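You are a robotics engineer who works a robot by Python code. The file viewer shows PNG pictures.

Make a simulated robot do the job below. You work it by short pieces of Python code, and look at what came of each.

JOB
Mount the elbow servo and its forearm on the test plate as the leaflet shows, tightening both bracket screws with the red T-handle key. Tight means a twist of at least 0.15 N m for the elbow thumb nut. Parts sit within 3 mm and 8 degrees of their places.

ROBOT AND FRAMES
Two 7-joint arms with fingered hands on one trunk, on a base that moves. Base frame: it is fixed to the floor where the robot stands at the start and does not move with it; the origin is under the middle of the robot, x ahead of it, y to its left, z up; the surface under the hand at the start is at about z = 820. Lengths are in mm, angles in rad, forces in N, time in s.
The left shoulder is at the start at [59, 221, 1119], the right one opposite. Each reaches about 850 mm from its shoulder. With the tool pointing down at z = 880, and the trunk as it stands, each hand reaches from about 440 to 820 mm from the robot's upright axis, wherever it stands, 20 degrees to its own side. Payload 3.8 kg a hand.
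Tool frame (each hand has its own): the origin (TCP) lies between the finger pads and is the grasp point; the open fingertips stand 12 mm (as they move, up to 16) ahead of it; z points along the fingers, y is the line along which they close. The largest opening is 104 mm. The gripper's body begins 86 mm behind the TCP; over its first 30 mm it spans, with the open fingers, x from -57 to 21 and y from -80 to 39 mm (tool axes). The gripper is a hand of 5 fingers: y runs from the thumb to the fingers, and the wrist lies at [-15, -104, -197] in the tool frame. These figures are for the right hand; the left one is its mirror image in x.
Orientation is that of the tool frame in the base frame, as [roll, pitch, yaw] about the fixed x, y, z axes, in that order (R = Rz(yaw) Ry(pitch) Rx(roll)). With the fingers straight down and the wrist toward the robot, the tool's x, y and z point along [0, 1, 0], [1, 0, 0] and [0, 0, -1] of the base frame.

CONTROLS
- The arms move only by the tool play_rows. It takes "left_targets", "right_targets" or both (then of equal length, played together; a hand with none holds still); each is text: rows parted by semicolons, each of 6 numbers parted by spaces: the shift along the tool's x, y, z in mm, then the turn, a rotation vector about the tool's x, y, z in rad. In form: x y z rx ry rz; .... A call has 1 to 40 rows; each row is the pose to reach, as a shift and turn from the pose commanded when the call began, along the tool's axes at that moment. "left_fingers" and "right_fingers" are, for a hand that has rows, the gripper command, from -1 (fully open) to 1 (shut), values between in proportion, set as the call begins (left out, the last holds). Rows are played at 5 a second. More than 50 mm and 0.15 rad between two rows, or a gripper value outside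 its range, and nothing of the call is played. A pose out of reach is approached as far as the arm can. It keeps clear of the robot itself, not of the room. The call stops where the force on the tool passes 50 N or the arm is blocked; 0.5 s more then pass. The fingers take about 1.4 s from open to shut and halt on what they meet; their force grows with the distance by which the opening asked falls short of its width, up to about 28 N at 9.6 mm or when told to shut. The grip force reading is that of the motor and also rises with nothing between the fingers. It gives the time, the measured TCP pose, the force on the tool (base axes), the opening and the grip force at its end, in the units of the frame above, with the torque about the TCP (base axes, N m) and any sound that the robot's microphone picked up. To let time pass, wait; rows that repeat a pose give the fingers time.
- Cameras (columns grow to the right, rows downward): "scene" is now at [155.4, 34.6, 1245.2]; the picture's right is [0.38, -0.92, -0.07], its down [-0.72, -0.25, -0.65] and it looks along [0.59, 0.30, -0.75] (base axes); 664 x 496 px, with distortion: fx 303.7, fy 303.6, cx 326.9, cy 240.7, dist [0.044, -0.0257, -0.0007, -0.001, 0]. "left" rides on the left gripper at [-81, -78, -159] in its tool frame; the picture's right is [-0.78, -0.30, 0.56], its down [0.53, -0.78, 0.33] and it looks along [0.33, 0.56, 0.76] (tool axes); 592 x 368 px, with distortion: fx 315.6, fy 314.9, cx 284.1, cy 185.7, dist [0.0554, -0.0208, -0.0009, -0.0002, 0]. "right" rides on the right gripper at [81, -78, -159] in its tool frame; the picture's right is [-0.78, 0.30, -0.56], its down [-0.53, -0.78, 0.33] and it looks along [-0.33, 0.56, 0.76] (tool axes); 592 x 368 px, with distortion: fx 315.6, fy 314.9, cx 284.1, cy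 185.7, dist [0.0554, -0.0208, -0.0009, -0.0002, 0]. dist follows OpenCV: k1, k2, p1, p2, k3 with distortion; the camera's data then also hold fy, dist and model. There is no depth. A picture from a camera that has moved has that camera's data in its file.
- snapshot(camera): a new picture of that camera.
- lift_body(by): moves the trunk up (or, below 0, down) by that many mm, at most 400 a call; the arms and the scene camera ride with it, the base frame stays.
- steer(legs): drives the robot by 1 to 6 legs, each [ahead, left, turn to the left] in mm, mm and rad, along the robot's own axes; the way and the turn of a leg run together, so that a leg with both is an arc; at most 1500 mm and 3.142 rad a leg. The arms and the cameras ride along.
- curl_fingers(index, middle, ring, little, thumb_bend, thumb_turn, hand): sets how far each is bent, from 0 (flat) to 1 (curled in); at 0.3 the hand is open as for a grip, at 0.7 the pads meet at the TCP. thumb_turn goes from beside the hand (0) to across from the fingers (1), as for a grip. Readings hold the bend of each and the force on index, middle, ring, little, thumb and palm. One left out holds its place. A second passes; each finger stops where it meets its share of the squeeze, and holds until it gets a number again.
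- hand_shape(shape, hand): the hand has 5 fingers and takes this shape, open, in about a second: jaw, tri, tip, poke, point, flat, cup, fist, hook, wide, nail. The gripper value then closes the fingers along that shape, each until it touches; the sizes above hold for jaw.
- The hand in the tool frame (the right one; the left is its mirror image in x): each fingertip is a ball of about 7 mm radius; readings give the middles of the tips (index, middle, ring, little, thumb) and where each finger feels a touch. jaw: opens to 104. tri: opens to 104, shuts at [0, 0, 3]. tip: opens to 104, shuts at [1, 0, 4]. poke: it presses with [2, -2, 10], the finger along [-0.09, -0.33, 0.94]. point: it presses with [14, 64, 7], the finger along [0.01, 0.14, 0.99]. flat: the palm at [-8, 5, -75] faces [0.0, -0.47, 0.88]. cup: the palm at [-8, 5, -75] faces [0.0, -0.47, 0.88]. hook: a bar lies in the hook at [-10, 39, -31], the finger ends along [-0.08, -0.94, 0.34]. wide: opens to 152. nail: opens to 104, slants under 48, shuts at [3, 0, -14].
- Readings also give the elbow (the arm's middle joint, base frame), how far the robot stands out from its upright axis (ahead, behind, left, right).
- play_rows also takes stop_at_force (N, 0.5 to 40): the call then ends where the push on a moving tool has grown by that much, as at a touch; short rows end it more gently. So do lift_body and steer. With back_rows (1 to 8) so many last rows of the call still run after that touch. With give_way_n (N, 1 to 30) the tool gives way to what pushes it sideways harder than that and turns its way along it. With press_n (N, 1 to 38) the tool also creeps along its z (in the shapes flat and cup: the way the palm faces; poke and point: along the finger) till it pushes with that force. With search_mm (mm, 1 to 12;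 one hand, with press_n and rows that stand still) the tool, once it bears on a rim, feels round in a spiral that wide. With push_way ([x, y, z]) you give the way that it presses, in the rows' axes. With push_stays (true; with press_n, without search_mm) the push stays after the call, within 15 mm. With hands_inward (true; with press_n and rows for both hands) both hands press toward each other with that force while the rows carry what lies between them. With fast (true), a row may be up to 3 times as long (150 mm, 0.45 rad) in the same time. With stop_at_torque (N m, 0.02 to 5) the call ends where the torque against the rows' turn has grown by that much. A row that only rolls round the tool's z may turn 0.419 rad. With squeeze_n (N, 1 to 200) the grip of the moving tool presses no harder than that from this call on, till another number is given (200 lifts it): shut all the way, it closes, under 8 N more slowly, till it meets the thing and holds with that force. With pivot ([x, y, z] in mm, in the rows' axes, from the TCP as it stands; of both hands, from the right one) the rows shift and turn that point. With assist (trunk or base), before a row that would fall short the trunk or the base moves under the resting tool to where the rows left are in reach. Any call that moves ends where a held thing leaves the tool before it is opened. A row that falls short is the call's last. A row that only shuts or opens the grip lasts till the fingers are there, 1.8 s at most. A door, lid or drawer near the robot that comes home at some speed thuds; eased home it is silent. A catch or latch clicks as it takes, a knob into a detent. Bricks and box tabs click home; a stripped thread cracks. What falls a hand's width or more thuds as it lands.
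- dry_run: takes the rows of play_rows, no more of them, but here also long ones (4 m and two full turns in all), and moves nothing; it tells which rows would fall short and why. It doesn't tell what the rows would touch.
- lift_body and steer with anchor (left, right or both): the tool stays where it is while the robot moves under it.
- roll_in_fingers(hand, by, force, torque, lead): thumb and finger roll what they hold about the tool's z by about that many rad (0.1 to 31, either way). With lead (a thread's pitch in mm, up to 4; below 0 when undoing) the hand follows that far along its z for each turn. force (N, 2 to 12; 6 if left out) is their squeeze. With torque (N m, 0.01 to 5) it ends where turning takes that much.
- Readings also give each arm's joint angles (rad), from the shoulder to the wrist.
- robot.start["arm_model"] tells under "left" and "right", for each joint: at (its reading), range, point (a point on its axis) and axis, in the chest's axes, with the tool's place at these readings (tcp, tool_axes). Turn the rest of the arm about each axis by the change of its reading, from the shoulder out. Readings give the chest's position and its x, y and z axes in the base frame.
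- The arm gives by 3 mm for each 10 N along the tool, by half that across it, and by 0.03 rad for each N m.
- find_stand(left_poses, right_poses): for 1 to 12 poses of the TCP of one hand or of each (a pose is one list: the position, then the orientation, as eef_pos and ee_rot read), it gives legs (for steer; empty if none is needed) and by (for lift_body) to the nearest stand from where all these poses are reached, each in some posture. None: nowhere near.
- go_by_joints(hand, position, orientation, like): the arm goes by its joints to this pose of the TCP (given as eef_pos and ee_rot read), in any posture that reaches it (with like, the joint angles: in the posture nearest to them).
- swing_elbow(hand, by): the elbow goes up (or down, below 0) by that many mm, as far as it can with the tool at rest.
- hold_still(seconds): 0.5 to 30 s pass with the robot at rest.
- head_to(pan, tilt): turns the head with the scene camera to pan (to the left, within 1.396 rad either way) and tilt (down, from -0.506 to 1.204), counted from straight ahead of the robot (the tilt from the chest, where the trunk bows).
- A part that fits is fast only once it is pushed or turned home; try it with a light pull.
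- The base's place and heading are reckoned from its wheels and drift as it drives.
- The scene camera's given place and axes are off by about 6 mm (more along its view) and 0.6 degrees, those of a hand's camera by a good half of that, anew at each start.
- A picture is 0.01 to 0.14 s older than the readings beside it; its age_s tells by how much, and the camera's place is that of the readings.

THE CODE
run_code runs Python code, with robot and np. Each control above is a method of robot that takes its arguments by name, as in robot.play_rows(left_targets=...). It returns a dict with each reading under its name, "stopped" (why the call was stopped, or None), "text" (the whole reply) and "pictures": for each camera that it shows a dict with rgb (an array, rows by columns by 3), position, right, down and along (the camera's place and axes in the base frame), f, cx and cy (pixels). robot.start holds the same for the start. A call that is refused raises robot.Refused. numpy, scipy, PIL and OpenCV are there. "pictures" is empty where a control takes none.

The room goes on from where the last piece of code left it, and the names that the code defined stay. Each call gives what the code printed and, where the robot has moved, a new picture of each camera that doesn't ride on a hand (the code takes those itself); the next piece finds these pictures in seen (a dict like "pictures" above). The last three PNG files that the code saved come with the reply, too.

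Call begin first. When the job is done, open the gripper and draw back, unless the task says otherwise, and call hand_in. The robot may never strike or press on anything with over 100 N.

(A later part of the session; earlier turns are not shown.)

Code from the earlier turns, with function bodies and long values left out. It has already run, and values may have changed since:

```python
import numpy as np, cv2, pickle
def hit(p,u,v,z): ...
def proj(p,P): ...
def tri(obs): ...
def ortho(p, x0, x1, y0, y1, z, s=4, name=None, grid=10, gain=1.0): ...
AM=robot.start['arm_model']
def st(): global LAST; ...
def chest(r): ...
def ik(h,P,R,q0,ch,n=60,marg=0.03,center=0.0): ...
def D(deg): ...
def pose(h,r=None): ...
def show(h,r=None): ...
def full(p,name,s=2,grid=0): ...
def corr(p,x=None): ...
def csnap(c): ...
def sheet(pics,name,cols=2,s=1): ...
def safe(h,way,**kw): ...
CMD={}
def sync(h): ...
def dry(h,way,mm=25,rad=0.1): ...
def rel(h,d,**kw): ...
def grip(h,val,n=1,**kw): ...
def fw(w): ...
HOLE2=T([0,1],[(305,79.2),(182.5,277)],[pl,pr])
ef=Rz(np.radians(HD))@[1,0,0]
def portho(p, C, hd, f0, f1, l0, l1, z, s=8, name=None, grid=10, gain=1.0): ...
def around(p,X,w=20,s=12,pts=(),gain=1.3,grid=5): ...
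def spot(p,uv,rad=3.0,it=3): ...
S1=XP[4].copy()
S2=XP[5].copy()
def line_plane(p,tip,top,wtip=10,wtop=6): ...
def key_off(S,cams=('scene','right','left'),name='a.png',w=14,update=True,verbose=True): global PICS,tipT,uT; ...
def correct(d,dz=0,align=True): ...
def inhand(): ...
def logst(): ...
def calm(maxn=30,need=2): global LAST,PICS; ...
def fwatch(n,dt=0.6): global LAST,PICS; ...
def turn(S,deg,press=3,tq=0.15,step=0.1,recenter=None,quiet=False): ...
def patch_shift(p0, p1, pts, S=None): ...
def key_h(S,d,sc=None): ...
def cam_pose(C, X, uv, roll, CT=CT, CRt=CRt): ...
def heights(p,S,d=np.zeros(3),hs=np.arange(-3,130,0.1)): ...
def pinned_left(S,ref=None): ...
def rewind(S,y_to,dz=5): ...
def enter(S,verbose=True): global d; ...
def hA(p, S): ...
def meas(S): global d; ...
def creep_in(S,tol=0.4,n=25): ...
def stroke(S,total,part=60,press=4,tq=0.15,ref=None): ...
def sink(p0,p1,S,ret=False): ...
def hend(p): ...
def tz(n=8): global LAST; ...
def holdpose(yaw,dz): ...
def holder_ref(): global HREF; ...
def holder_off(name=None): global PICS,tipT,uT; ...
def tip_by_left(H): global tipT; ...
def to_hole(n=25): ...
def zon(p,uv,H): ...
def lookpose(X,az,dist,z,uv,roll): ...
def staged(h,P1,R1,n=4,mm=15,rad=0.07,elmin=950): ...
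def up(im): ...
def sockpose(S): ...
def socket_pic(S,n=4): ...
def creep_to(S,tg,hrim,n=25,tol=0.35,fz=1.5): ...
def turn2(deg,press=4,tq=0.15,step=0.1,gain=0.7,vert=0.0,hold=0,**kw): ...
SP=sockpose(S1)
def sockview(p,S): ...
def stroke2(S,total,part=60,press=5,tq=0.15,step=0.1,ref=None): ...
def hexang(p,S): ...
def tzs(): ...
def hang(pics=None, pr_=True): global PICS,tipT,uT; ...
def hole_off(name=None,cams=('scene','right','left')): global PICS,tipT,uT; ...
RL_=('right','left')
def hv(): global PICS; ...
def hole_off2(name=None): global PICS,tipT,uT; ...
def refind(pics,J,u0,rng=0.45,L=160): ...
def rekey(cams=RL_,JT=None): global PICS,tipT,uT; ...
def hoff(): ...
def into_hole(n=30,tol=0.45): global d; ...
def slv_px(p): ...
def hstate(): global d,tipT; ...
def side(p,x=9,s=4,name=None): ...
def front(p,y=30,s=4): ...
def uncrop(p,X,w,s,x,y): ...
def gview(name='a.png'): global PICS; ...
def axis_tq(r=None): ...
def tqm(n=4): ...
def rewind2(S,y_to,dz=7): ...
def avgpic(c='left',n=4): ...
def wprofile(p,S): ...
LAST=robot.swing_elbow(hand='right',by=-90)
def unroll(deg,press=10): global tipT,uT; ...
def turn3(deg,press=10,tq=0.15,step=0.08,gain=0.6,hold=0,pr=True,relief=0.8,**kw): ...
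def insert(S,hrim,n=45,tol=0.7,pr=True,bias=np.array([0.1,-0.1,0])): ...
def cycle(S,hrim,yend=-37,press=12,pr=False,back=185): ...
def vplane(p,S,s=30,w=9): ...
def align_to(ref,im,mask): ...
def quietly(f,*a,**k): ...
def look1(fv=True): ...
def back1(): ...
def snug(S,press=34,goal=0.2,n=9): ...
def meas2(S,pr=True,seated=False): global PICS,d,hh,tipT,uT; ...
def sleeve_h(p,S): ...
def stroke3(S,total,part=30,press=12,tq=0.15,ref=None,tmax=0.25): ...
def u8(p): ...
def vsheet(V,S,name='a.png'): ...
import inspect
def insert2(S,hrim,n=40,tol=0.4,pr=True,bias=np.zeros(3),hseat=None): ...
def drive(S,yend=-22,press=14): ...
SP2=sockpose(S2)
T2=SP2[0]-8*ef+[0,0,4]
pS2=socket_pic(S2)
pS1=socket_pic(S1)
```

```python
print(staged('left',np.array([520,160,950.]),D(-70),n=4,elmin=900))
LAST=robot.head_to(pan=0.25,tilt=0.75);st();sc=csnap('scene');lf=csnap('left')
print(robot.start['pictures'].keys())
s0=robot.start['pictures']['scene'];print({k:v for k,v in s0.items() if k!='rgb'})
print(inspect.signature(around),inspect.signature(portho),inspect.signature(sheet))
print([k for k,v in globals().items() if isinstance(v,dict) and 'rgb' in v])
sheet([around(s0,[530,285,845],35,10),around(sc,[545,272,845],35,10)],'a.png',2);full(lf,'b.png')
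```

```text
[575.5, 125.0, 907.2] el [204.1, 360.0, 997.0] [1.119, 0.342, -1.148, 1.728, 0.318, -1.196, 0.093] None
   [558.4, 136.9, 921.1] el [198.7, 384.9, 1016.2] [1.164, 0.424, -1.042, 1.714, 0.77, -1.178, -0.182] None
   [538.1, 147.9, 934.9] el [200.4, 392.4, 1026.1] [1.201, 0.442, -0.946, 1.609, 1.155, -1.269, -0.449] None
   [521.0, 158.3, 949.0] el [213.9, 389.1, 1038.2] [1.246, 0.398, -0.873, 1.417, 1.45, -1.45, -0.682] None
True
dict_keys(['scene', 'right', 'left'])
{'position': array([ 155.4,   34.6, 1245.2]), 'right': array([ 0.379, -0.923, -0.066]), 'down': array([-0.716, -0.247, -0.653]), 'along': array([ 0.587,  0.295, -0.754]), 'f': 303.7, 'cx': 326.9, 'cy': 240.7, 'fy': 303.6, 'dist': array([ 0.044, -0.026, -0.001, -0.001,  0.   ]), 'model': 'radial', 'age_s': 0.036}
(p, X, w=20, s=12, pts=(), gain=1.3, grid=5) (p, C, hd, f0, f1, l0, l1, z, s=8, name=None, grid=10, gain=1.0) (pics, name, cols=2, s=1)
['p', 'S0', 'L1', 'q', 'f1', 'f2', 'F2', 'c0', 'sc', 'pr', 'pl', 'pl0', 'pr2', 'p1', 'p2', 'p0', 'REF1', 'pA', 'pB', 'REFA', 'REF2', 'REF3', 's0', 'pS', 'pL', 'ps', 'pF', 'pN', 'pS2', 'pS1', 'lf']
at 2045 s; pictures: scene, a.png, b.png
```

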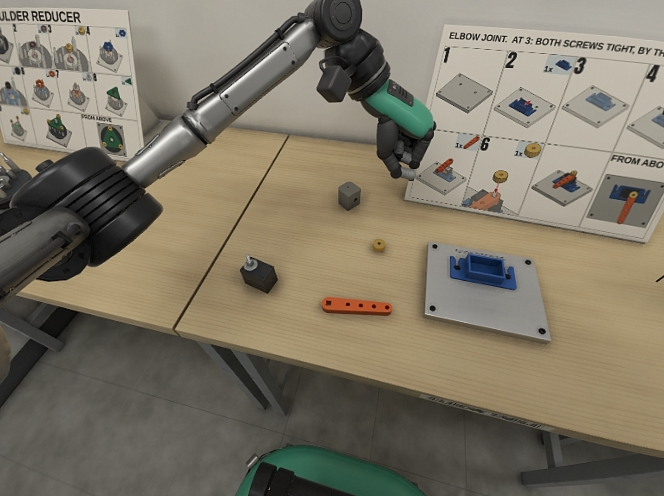

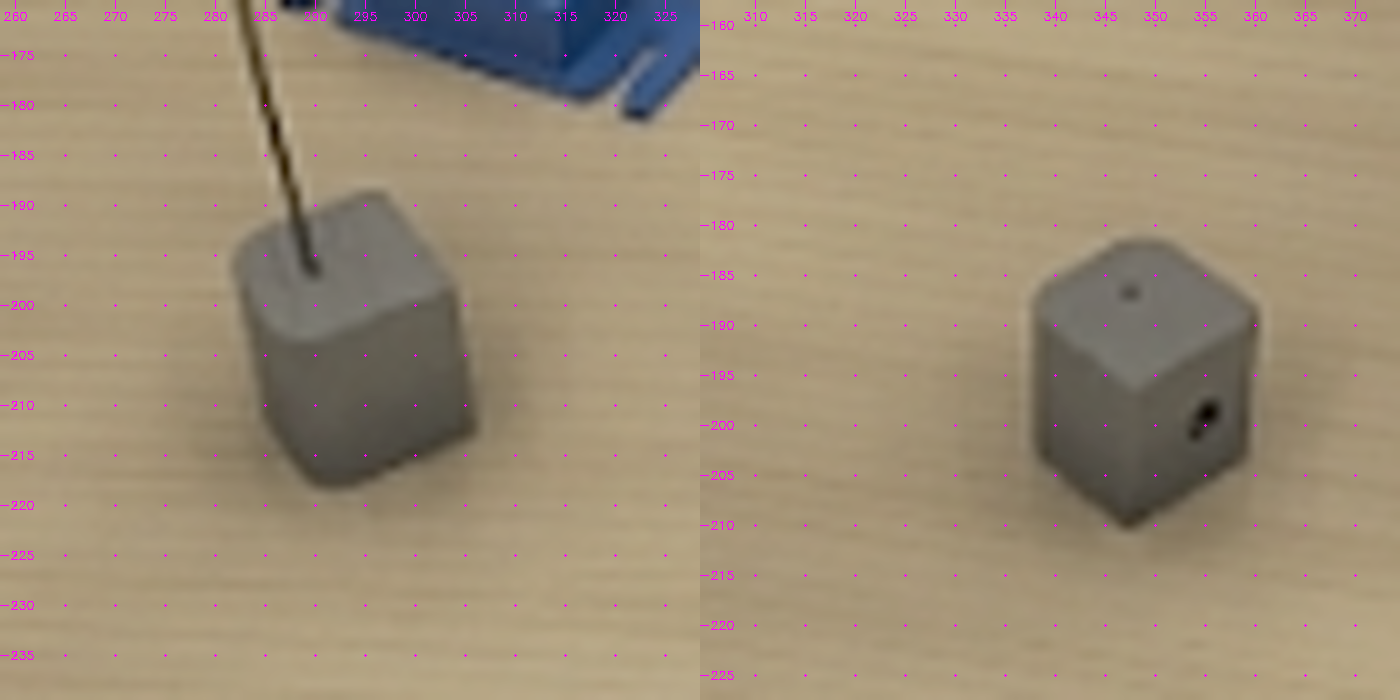

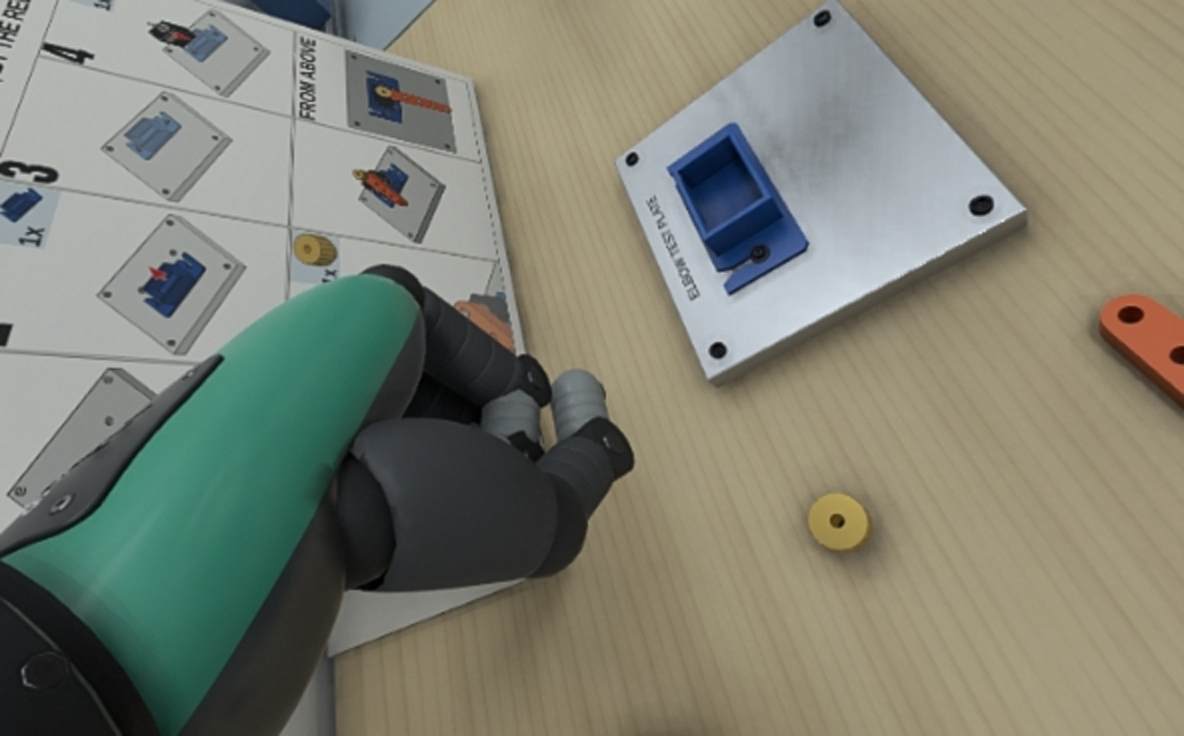

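```python
s0=dict(robot.start['pictures']['scene']);s0['cam']='scene';s0c=corr(s0)
a=ortho(s0c,495,595,225,325,861,s=8,gain=1.2);b=ortho(sc,495,595,225,325,861,s=8,gain=1.2)
sheet([a,b],'a.png',2)
print(hit(s0c,289.5,196.7,861),hit(sc,347.5,186.7,861))
full(s0,'b.png')
for nm,p,uv in [('nut now',sc,(378.5,243.5))]: print(nm,hit(p,*uv,830))
print(proj(s0c,[476,164,830]))
```

```text
[528.211 283.356 861.   ] [552.325 259.67  861.   ]
nut now [473.573 155.609 830.   ]
[[339.532 243.499]]
at 2045 s; pictures: a.png, b.png
```

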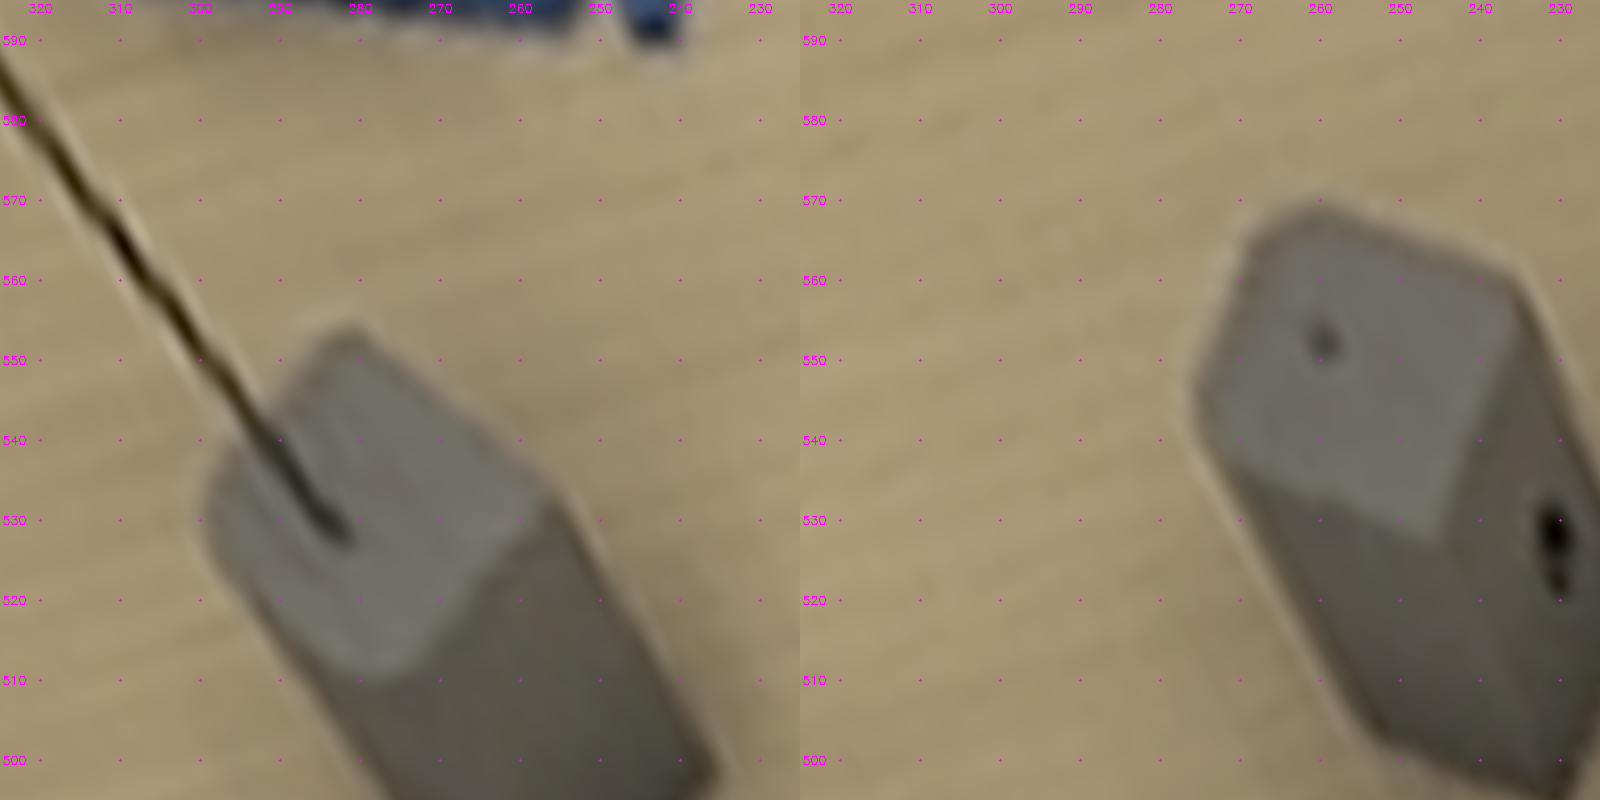

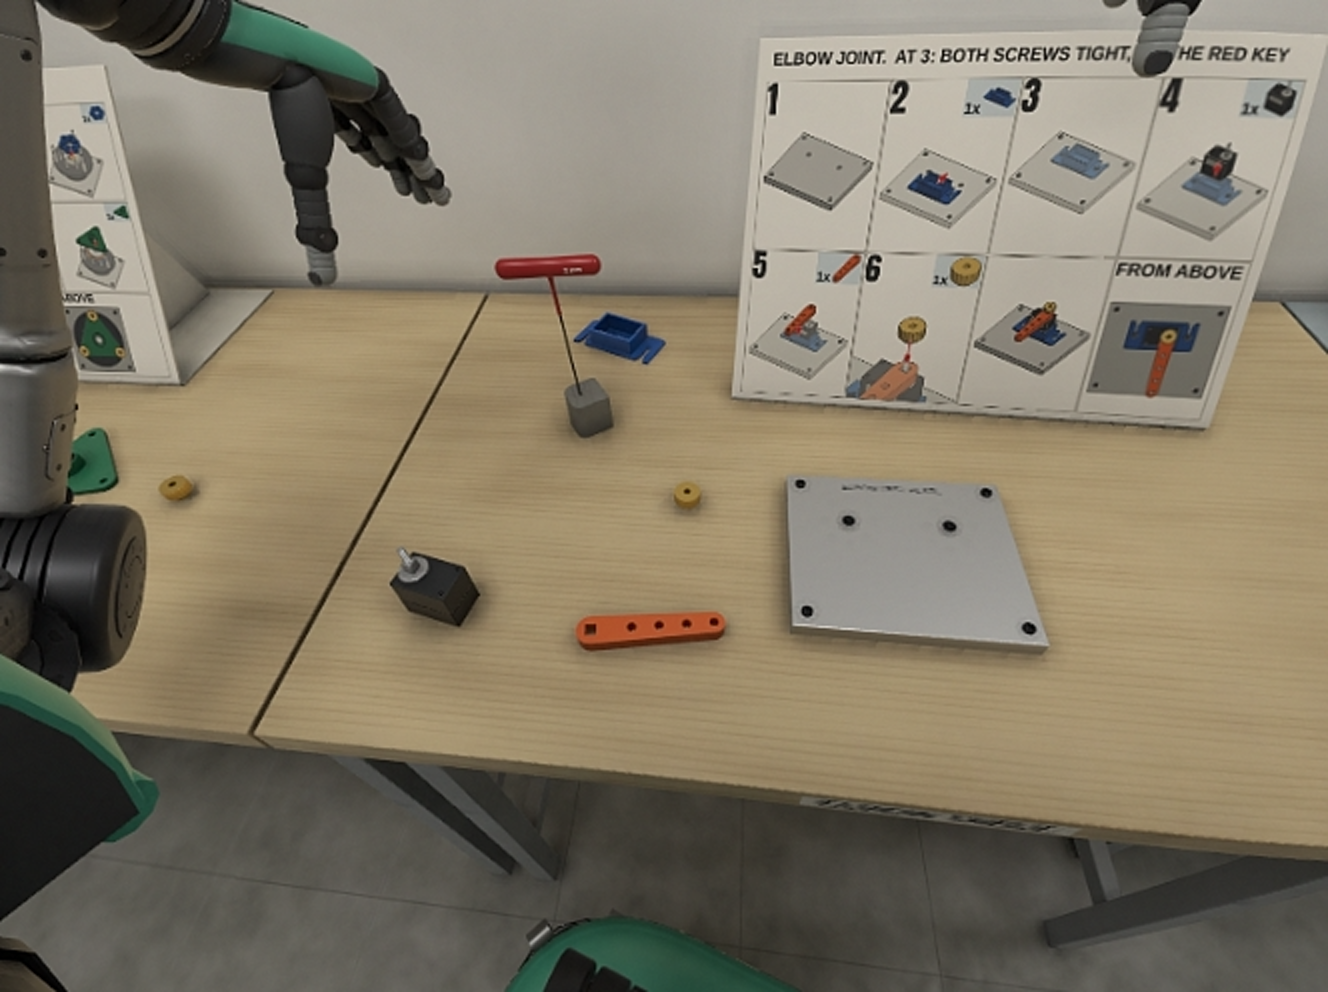

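```python
CH=chest(LAST);q0=np.array(LAST['left_joint angles']);print(q0,AM['left']['range'])
for y0 in (-17,-107):
    q=q0
    for P,y in [((548,256,930),y0),((548,256,848),y0),((540,268,860),y0+33),((530,279,848),y0+67),((530,279,930),y0+67)]:
        q,e,el=ik('left',np.array(P,float),D(y),q,CH,center=0.05);print(y,q.round(2),round(e,1),el.round())
print(dry('left',[((548,256,950),D(-17)),((548,256,848),None),((530,279,852),D(50))],mm=40,rad=0.14)['text'][:400])
```

```text
[ 1.246  0.4   -0.873  1.415  1.45  -1.452 -0.682] [[-1.15192, 2.96706], [-0.40143, 2.56563], [-2.56563, 2.56563], [0.03491, 2.51327], [-2.86234, 2.86234], [-2.00713, 2.00713], [-3.00197, 3.00197]]
-17 [ 1.18  0.62 -0.91  1.63  1.   -1.26  0.22] 0.0 [ 166.  433. 1034.]
-17 [ 1.06  0.62 -0.97  1.58  0.92 -1.1   0.2 ] 0.0 [ 151.  428. 1007.]
16 [ 1.05  0.59 -0.99  1.69  0.55 -1.37  0.89] 0.0 [ 157.  420. 1002.]
50 [ 1.06  0.45 -1.03  1.61  0.34 -1.72  1.42] 0.0 [181. 389. 993.]
50 [ 1.23  0.47 -1.03  1.66  0.48 -1.85  1.4 ] 0.0 [ 199.  399. 1035.]
-107 [ 1.54  0.14 -0.99  0.48  1.64 -1.83 -1.77] 0.0 [ 265.  322. 1114.]
-107 [ 1.49  0.02 -1.03  0.2   1.6  -1.72 -1.98] 1.8 [ 273.  287. 1098.]
-74 [ 1.24  0.48 -0.96  1.08  1.61 -1.39 -1.15] 0.0 [ 198.  403. 1038.]
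-40 [ 1.11  0.7  -0.99  1.48  1.34 -1.07 -0.4 ] 0.0 [ 143.  445. 1024.]
-40 [ 1.24  0.72 -0.96  1.53  1.39 -1.21 -0.32] 0.0 [ 153.  452. 1054.]
every row is in reach
left fingertips at the last pose, as now bent (base frame): [[530.0, 273.0, 910.0], [518.0, 280.0, 910.0], [504.0, 288.0, 916.0], [495.0, 296.0, 920.0], [556.0, 281.0, 872.0]]
at 2045 s; pictures: scene
```

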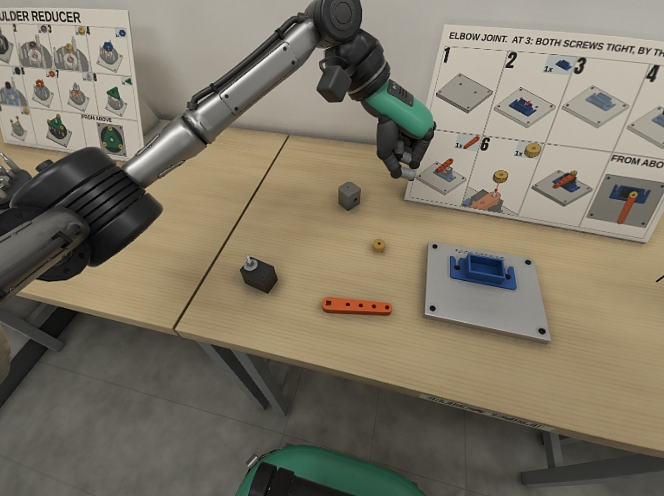

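```python
safe('left',[((520,230,950),D(-17))],mm=20,rad=0.1)
LAST=robot.hand_shape(shape='tri',hand='left');sync('left')
safe('left',[((548,256,900),D(-17))],mm=12,fingers=fw(60),hold=3,stop_at_force=6);st()
lf=csnap('left');sc=csnap('scene');print(LAST['left_fingertips'])
a=ortho(lf,505,595,215,305,861,s=8,gain=1.2);b=ortho(sc,505,595,215,305,861,s=8,gain=1.2)
sheet([a,b],'a.png',2);full(lf,'b.png')
```

```text
[left] t=2047.8 P=[520.6 230.3 950.7] yaw=-16.9 tilt=0.3 F=[-0.3, 0.7, 0.6] T=[-0.02, 0.03, 0.0] w=0.1 ff=[0.0, 0.0, 0.0, 0.0, 0.0, 0.1] el=[162.7, 435.1, 1033.7] stop=None
   > right_touch: [[11.3, 18.1, -65.6], [-11.4, 1.6, -67.8], [-21.7, 1.4, -44.9], [-45.2, 7.3, -69.0], [24.3, 11.2, -68.1]]
   > left joints allow a turn about the tool's z of: [1.92, -2.967]
[left] t=2052.2 P=[545.3 258.1 898.7] yaw=-16.6 tilt=0.1 F=[0.6, -0.2, -1.1] T=[0.01, -0.03, 0.0] w=61.1 ff=[0.0, 0.0, 0.1, 0.0, 0.1, 0.1] el=[154.6, 427.9, 1016.3] stop=None
   > left_mean force: [-0.17, -0.17, 0.16]
   > right_mean force: [0.04, 0.03, -0.1]
   > right_touch: [[11.5, 18.3, -65.7], [-10.9, 1.9, -68.2], [-20.3, 0.6, -44.7], [-45.7, 8.0, -69.2], [24.1, 11.2, -67.8]]
   > left joints allow a turn about the tool's z of: [1.571, -2.618]
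[[-8.6, 36.6, 4.8], [9.0, 36.6, 3.9], [25.2, -7.0, -56.3], [36.5, -8.3, -62.3], [0.3, -37.4, 3.0]]
at 2053 s; pictures: scene, a.png, b.png
```

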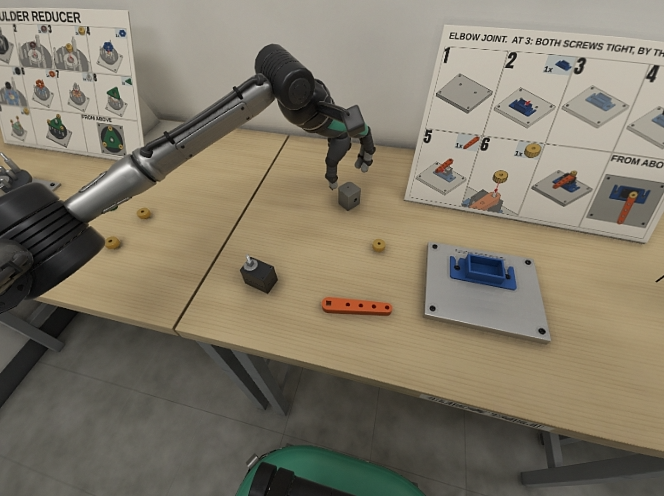

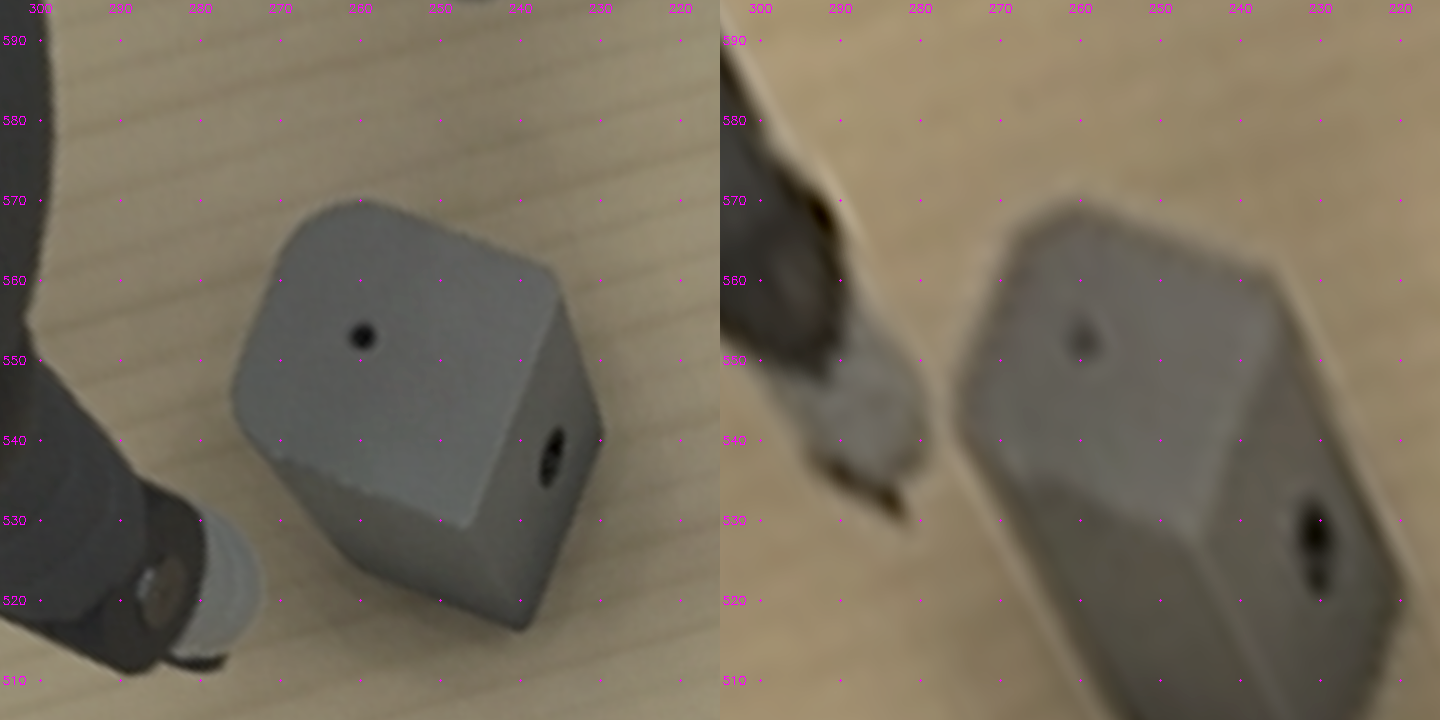

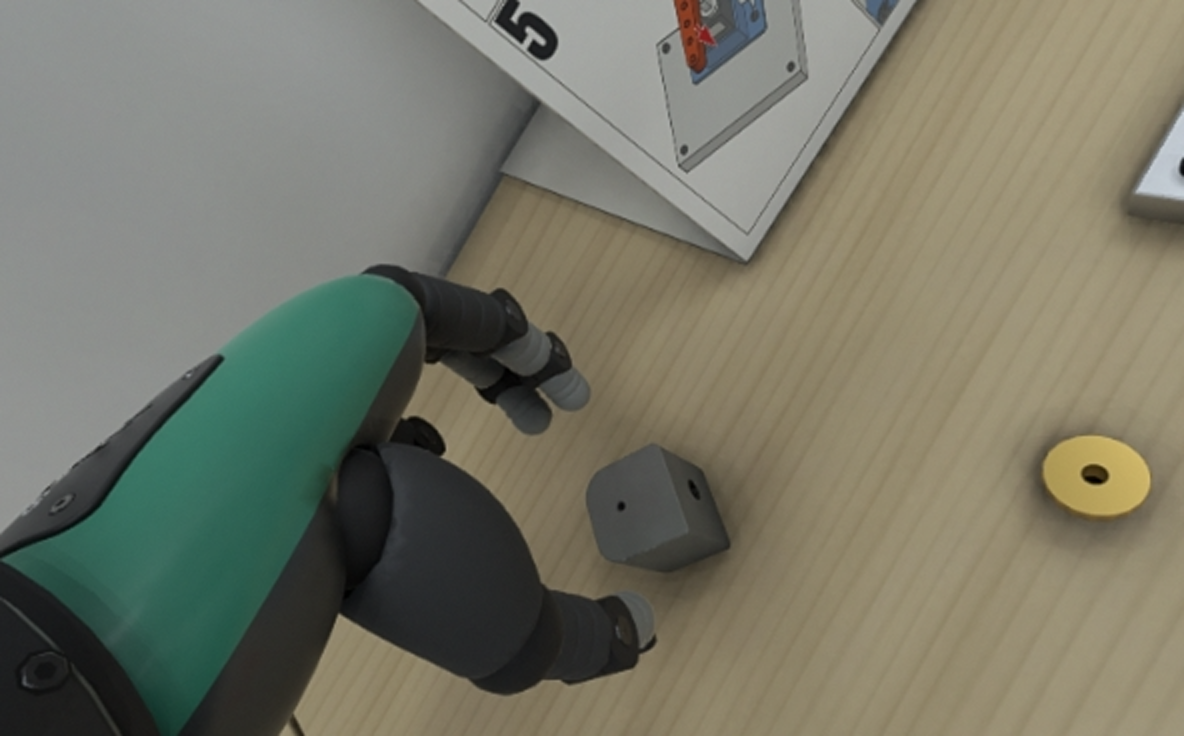

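```python
safe('left',[((549.2,253.3,875),D(-19))],mm=10,quiet=True,stop_at_force=4)
safe('left',[((549.2,253.3,846),D(-19))],mm=5,stop_at_force=4,hold=1,quiet=True);show('left')
safe('left',[((549.2,253.3,846),D(-19))],mm=5,fingers=fw(42),hold=2,quiet=True);show('left')
grip('left',fw(27),n=4);st();show('left');print(LAST['left_fingertips'])
lf=csnap('left');full(lf,'b.png')
```

```text
[left] t=2055.8 P=[551.2 252.4 847. ] yaw=-18.7 tilt=0.1 F=[0.4, -0.7, 0.5] T=[-0.01, -0.01, 0.0] w=61.1 ff=[0.1, 0.1, 0.0, 0.1, 0.0, 0.0] el=[153.1, 422.5, 999.9] stop=None
[left] t=2056.9 P=[548.7 254.6 845.8] yaw=-18.7 tilt=0.1 F=[0.5, 0.0, 0.8] T=[0.0, -0.03, 0.0] w=39.7 ff=[0.1, 0.2, 0.1, 0.0, 0.0, 0.0] el=[151.7, 420.7, 998.4] stop=None
[left] t=2058.7 P=[548.8 254.6 845.7] yaw=-18.7 tilt=0.1 F=[0.6, 0.2, -0.9] T=[0.01, -0.02, 0.03] w=30.1 ff=[5.6, 5.1, 0.0, 0.1, 10.5, 0.0] el=[151.7, 420.7, 998.4] stop=None
   > left_mean force: [0.26, 0.26, -0.17]
   > left_touch: [[-8.9, 17.0, 4.5], [9.3, 17.7, 3.5], -, -, [0.5, -17.8, 2.8]]
   > right_mean force: [0.19, 0.11, -0.4]
   > right_touch: [[10.4, 17.9, -65.7], [-10.8, 2.7, -68.0], [-21.2, 1.4, -44.9], [-46.5, 7.3, -69.3], [23.9, 11.4, -67.6]]
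   > left joints allow a turn about the tool's z of: [1.396, -2.443]
[left] t=2059.2 P=[548.8 254.5 845.8] yaw=-18.7 tilt=0.1 F=[0.5, -0.4, -0.7] T=[-0.02, -0.02, -0.04] w=30.2 ff=[4.1, 4.4, 0.1, 0.0, 8.2, 0.0] el=[151.7, 420.7, 998.4] stop=None
[[-8.1, 22.2, 4.0], [7.6, 23.3, 4.3], [24.8, -4.4, -65.4], [37.2, -5.0, -70.3], [-0.4, -23.3, 2.1]]
at 2059 s; pictures: scene, b.png
```

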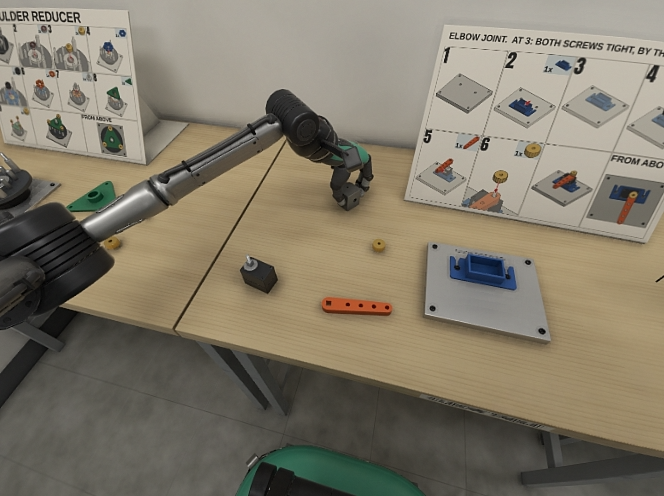

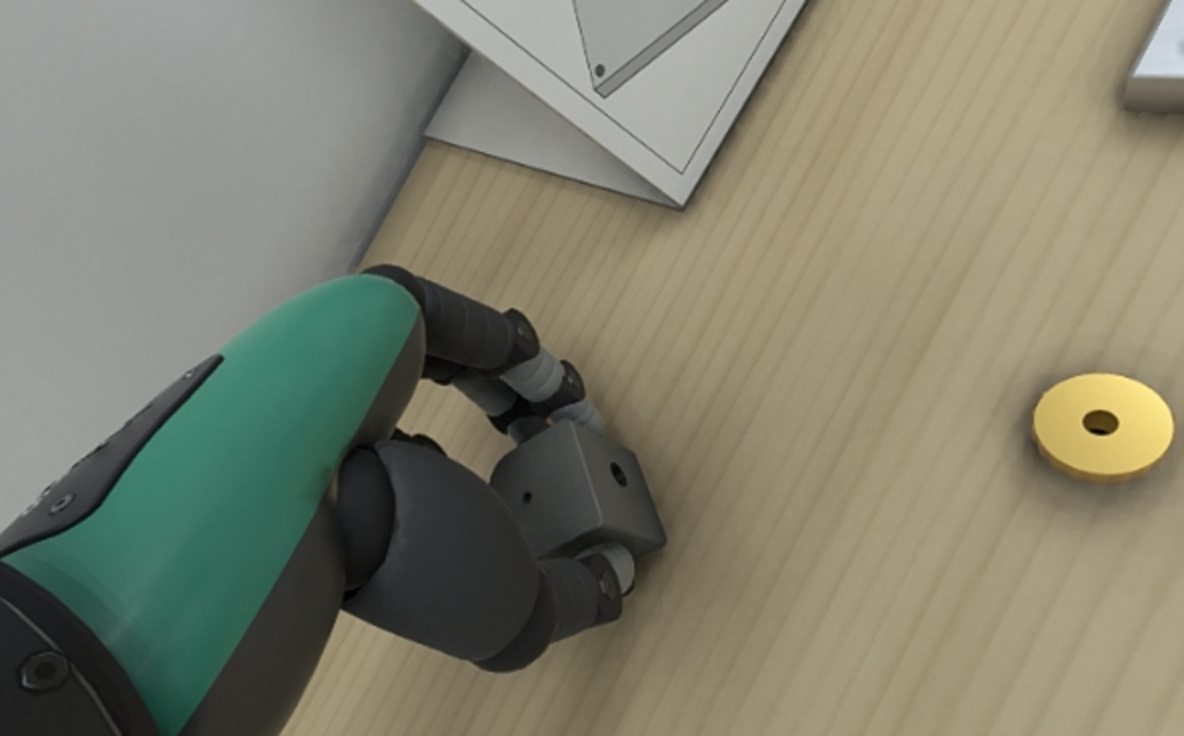

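```python
rel('left',[0,0,8],mm=3,quiet=True,hold=2);st();show('left');print(LAST['left_mean force'])
P,R=pose('left');lf=csnap('left');c=spot(lf,(263.5,248.5),rad=3);H=hit(lf,*c,P[2]+15.2);HT=R.T@(H-P);print(c,H,HT)
if min(LAST['left_finger forces'][0],LAST['left_finger forces'][4])>1.5:
    Rn=D(50);Pn=np.array([528.5,283.5,H[2]])-Rn@HT;print(Pn)
    safe('left',[(Pn,Rn)],mm=8,rad=0.08,hold=2,stop_at_force=5)
    st();lf=csnap('left');sc=csnap('scene');z=pose('left')[0][2]+15.2
    sheet([ortho(lf,485,575,235,325,z,s=8,gain=1.2),ortho(s0c,485,575,235,325,861,s=8,gain=1.2)],'a.png',2)
```

```text
[left] t=2060.7 P=[549.4 254.1 852.8] yaw=-18.7 tilt=0.1 F=[-0.5, -0.7, -1.6] T=[0.02, 0.04, -0.01] w=30.5 ff=[3.9, 4.3, 0.0, 0.0, 8.1, 0.0] el=[152.4, 424.4, 1003.4] stop=None
[-0.15, 0.0, -1.27]
[263.094 248.145] [552.517 260.941 868.   ] [  7.495   0.765 -15.192]
[533.75  278.096 852.808]
[left] t=2064.5 P=[533.6 278.5 854.1] yaw=49.9 tilt=0.2 F=[-0.6, 0.1, -1.1] T=[0.0, 0.01, 0.02] w=30.5 ff=[3.8, 4.2, 0.1, 0.0, 8.0, 0.0] el=[181.1, 376.2, 981.9] stop=None
   > left_mean force: [0.49, 0.25, -1.53]
   > left_touch: [[-8.8, 17.2, 4.4], [7.8, 17.5, 4.1], -, -, [-0.4, -18.2, 2.9]]
   > right_mean force: [0.09, 0.15, -0.1]
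   > right_touch: [[11.0, 18.2, -66.2], [-11.6, 2.8, -67.7], [-20.0, 1.0, -44.8], [-45.9, 7.9, -69.5], [23.0, 10.7, -67.3]]
   > left joints allow a turn about the tool's z of: [2.793, -0.524]
at 2065 s; pictures: scene, a.png
```

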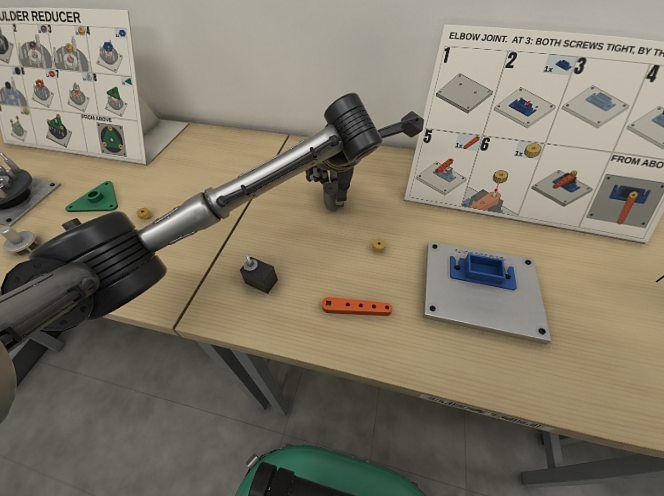

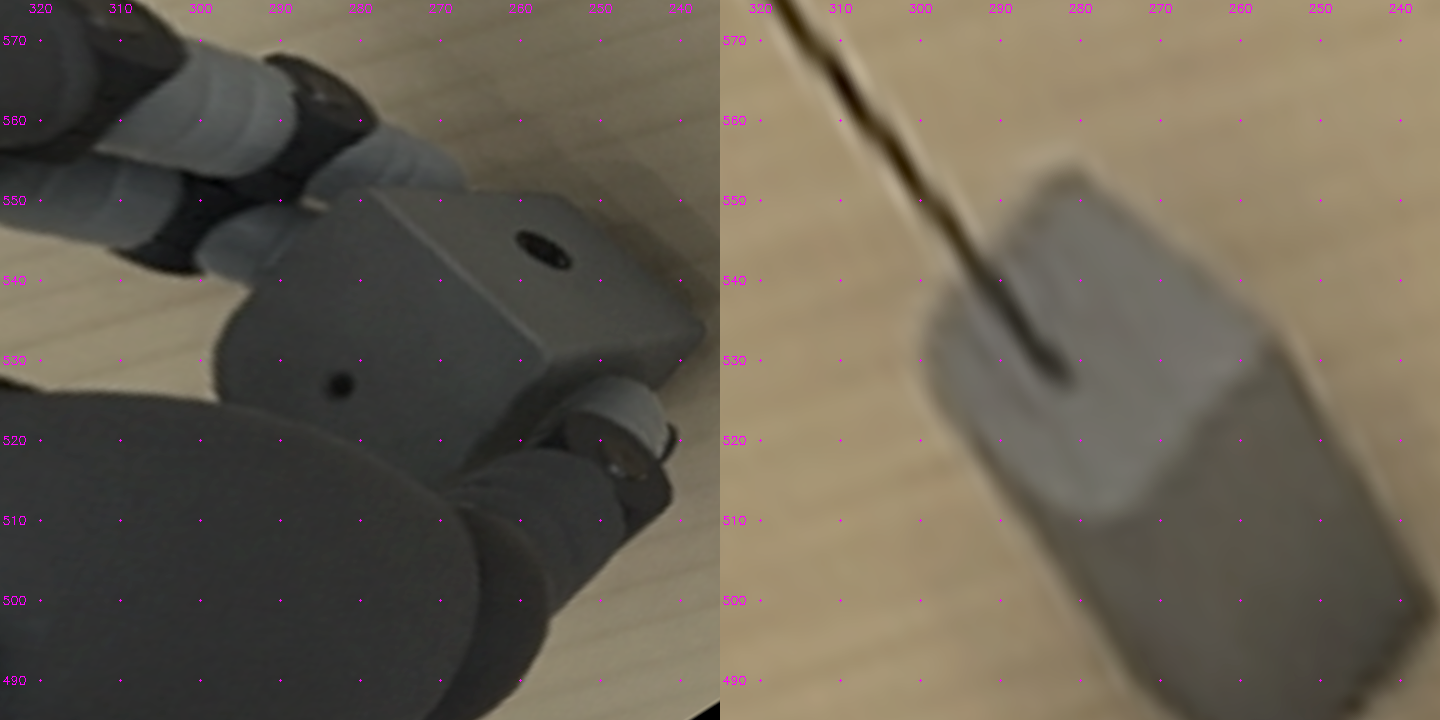

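```python
rel('left',[0.5,0.5,-10],mm=1.5,stop_at_force=2.5,quiet=True);st();show('left');print(LAST['left_mean force'])
sync('left');grip('left',fw(40),n=3,quiet=True) if False else grip('left',fw(40),n=3)
grip('left',fw(60),n=2);sync('left');rel('left',[0,0,55],mm=8,quiet=True,stop_at_force=4);st();show('left')
lf=csnap('left');sc=csnap('scene')
sheet([ortho(lf,495,565,245,315,861,s=8,gain=1.2),ortho(sc,495,565,245,315,861,s=8,gain=1.2),ortho(s0c,495,565,245,315,861,s=8,gain=1.2)],'a.png',3)
```

```text
[left] t=2067.6 P=[534.5 278.6 845.1] yaw=49.8 tilt=0.1 F=[0.0, -0.2, -0.6] T=[-0.06, 0.01, 0.04] w=30.3 ff=[4.9, 4.5, 0.0, 0.0, 9.5, 0.1] el=[178.2, 377.1, 980.4] stop=None
[-0.08, 0.33, -0.59]
[left] t=2069.3 P=[533.9 279.  845. ] yaw=49.8 tilt=0.1 F=[0.3, -0.3, -0.8] T=[-0.01, -0.01, 0.02] w=40.1 ff=[0.0, 0.0, 0.0, 0.1, 0.1, 0.1] el=[178.2, 377.1, 980.4] stop=None
   > left_mean force: [0.15, 0.09, 0.03]
   > right_mean force: [-0.08, -0.19, -0.04]
   > right_touch: [[11.4, 18.9, -66.6], [-11.1, 2.0, -67.4], [-20.8, 0.7, -44.8], [-46.9, 8.1, -68.3], [23.9, 10.9, -67.6]]
   > left joints allow a turn about the tool's z of: [2.793, -1.571]
[left] t=2070.3 P=[533.9 279.  845.1] yaw=49.8 tilt=0.1 F=[0.0, 0.3, 0.2] T=[0.01, -0.01, -0.01] w=58.2 ff=[0.0, 0.0, 0.0, 0.0, 0.1, 0.0] el=[178.2, 377.1, 980.4] stop=None
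   > left_mean force: [0.05, 0.17, -0.25]
   > right_mean force: [-0.01, -0.28, -0.35]
   > right_touch: [[10.4, 18.2, -66.9], [-11.5, 1.7, -67.7], [-20.5, 0.9, -44.9], [-46.1, 8.2, -69.5], [23.4, 11.4, -68.2]]
   > left joints allow a turn about the tool's z of: [2.793, -1.571]
[left] t=2073.5 P=[533.4 279.4 899. ] yaw=49.8 tilt=0.1 F=[0.1, -0.1, -0.3] T=[0.01, -0.01, -0.01] w=58.2 ff=[0.0, 0.1, 0.0, 0.1, 0.0, 0.0] el=[187.5, 375.6, 996.2] stop=None
at 2074 s; pictures: scene, a.png
```

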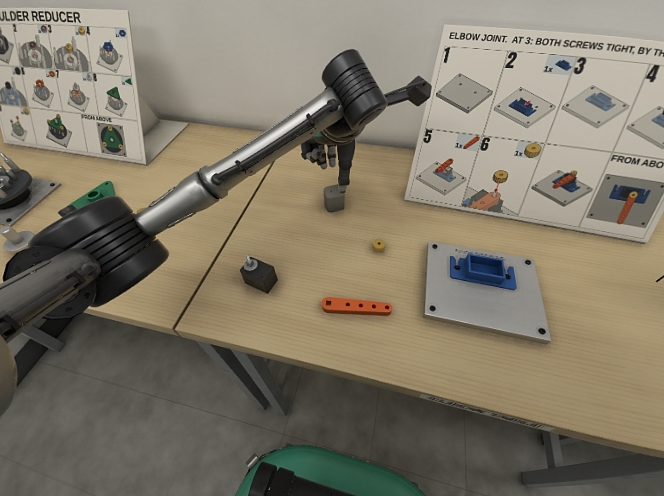

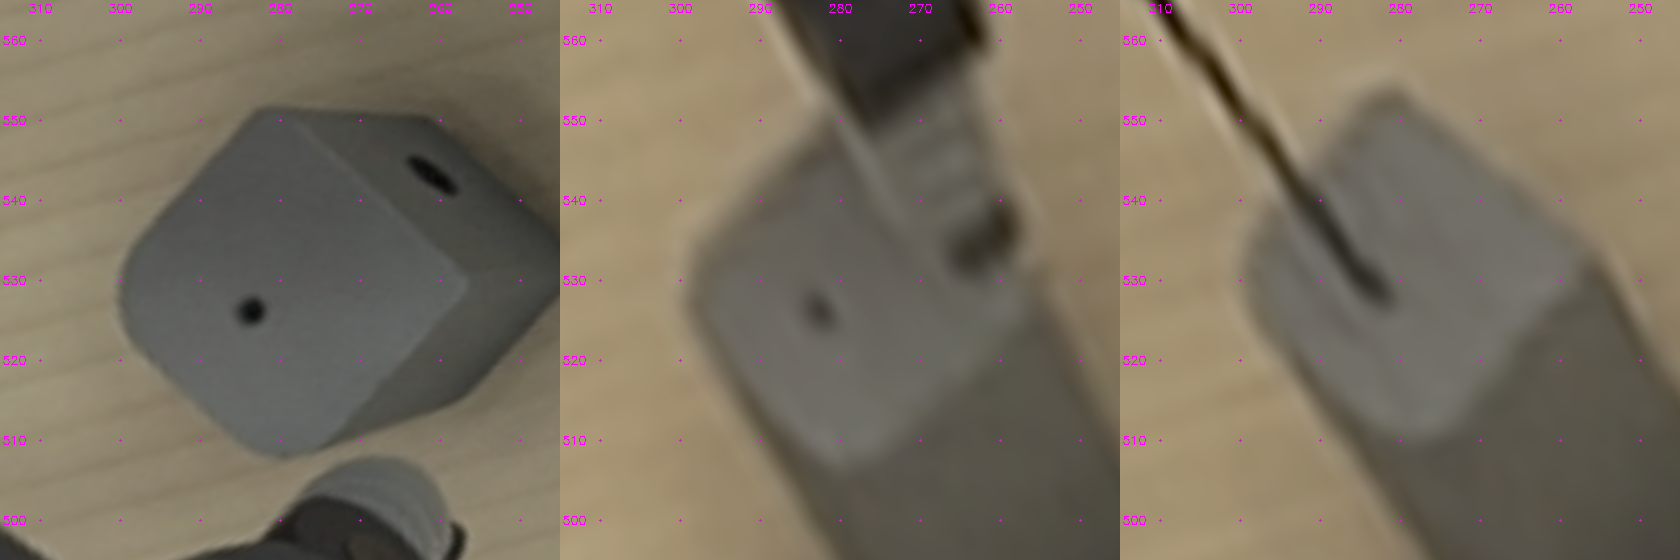

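```python
lf1=lf
rel('left',[0,0,40],mm=12,quiet=True)
LAST=robot.hand_shape(shape='fist',hand='left');sync('left')
print(staged('left',np.array([490,440,935.]),D(-65),n=4,elmin=920,mm=20,rad=0.1))
print(staged('left',np.array([490,440,890.]),D(-65),n=1,elmin=920))
LAST=robot.head_to(pan=0.25,tilt=0.65);st();lf=csnap('left');sc=csnap('scene')
c1=spot(lf1,proj(lf1,[526.2,283.6,861])[0],rad=3);c2=spot(lf,proj(lf,[526.2,283.6,861])[0],rad=3);c3=spot(sc,proj(sc,[526.2,283,861])[0],rad=2)
print(tri([(lf1,*c1),(lf,*c2),(sc,*c3)]),hit(lf,*c2,861),HOLE2,RL_)
sheet([around(lf,[526.2,283.6,861],25,12,pts=[[526.2,283.6,861]]),around(sc,[526.2,283.6,861],25,12,pts=[[526.2,283.6,861]])],'a.png',2);full(lf,'b.png')
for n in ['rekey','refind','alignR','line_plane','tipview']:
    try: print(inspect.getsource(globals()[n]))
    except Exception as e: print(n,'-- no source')
```

```text
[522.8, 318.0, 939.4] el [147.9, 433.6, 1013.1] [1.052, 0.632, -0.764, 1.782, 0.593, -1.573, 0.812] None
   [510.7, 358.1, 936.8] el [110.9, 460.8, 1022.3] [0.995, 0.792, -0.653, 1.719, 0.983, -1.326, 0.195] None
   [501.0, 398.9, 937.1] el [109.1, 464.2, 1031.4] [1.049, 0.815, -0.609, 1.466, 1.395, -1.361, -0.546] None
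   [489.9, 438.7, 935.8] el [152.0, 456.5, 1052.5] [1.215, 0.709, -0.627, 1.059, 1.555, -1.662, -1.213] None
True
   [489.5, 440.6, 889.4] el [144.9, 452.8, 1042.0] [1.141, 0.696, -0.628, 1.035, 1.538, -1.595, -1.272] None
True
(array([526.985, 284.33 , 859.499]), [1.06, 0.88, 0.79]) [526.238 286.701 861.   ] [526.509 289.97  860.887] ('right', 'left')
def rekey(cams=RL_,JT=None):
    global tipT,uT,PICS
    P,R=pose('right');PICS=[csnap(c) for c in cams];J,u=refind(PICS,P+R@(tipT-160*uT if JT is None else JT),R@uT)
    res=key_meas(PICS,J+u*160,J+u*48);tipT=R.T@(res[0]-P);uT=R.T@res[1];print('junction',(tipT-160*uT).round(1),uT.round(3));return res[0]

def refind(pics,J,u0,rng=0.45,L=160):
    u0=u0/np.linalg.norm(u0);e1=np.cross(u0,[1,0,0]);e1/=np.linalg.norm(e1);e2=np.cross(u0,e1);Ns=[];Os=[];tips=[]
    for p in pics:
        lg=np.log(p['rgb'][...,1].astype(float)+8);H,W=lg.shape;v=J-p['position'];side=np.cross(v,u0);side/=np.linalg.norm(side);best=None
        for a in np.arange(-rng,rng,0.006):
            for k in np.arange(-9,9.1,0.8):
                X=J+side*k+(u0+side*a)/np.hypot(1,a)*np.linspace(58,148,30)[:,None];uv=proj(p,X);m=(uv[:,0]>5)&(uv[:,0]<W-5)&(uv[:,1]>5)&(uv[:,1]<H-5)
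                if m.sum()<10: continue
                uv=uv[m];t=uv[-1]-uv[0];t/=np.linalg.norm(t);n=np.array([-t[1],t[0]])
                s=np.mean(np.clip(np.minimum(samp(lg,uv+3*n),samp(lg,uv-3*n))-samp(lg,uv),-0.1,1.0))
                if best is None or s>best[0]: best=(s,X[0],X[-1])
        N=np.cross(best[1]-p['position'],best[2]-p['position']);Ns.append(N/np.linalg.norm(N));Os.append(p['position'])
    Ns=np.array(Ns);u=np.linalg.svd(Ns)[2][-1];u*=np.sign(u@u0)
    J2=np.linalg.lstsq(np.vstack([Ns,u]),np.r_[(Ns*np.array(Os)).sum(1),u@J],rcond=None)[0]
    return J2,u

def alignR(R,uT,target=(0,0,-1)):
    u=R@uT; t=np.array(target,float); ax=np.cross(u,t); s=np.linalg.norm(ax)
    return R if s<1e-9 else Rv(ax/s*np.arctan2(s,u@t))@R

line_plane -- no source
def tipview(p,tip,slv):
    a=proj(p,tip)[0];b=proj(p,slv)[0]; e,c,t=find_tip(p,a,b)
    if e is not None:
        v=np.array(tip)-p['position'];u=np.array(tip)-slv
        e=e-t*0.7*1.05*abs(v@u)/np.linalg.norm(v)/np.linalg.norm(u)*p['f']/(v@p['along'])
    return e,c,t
at 2089 s; pictures: scene, a.png, b.png
```

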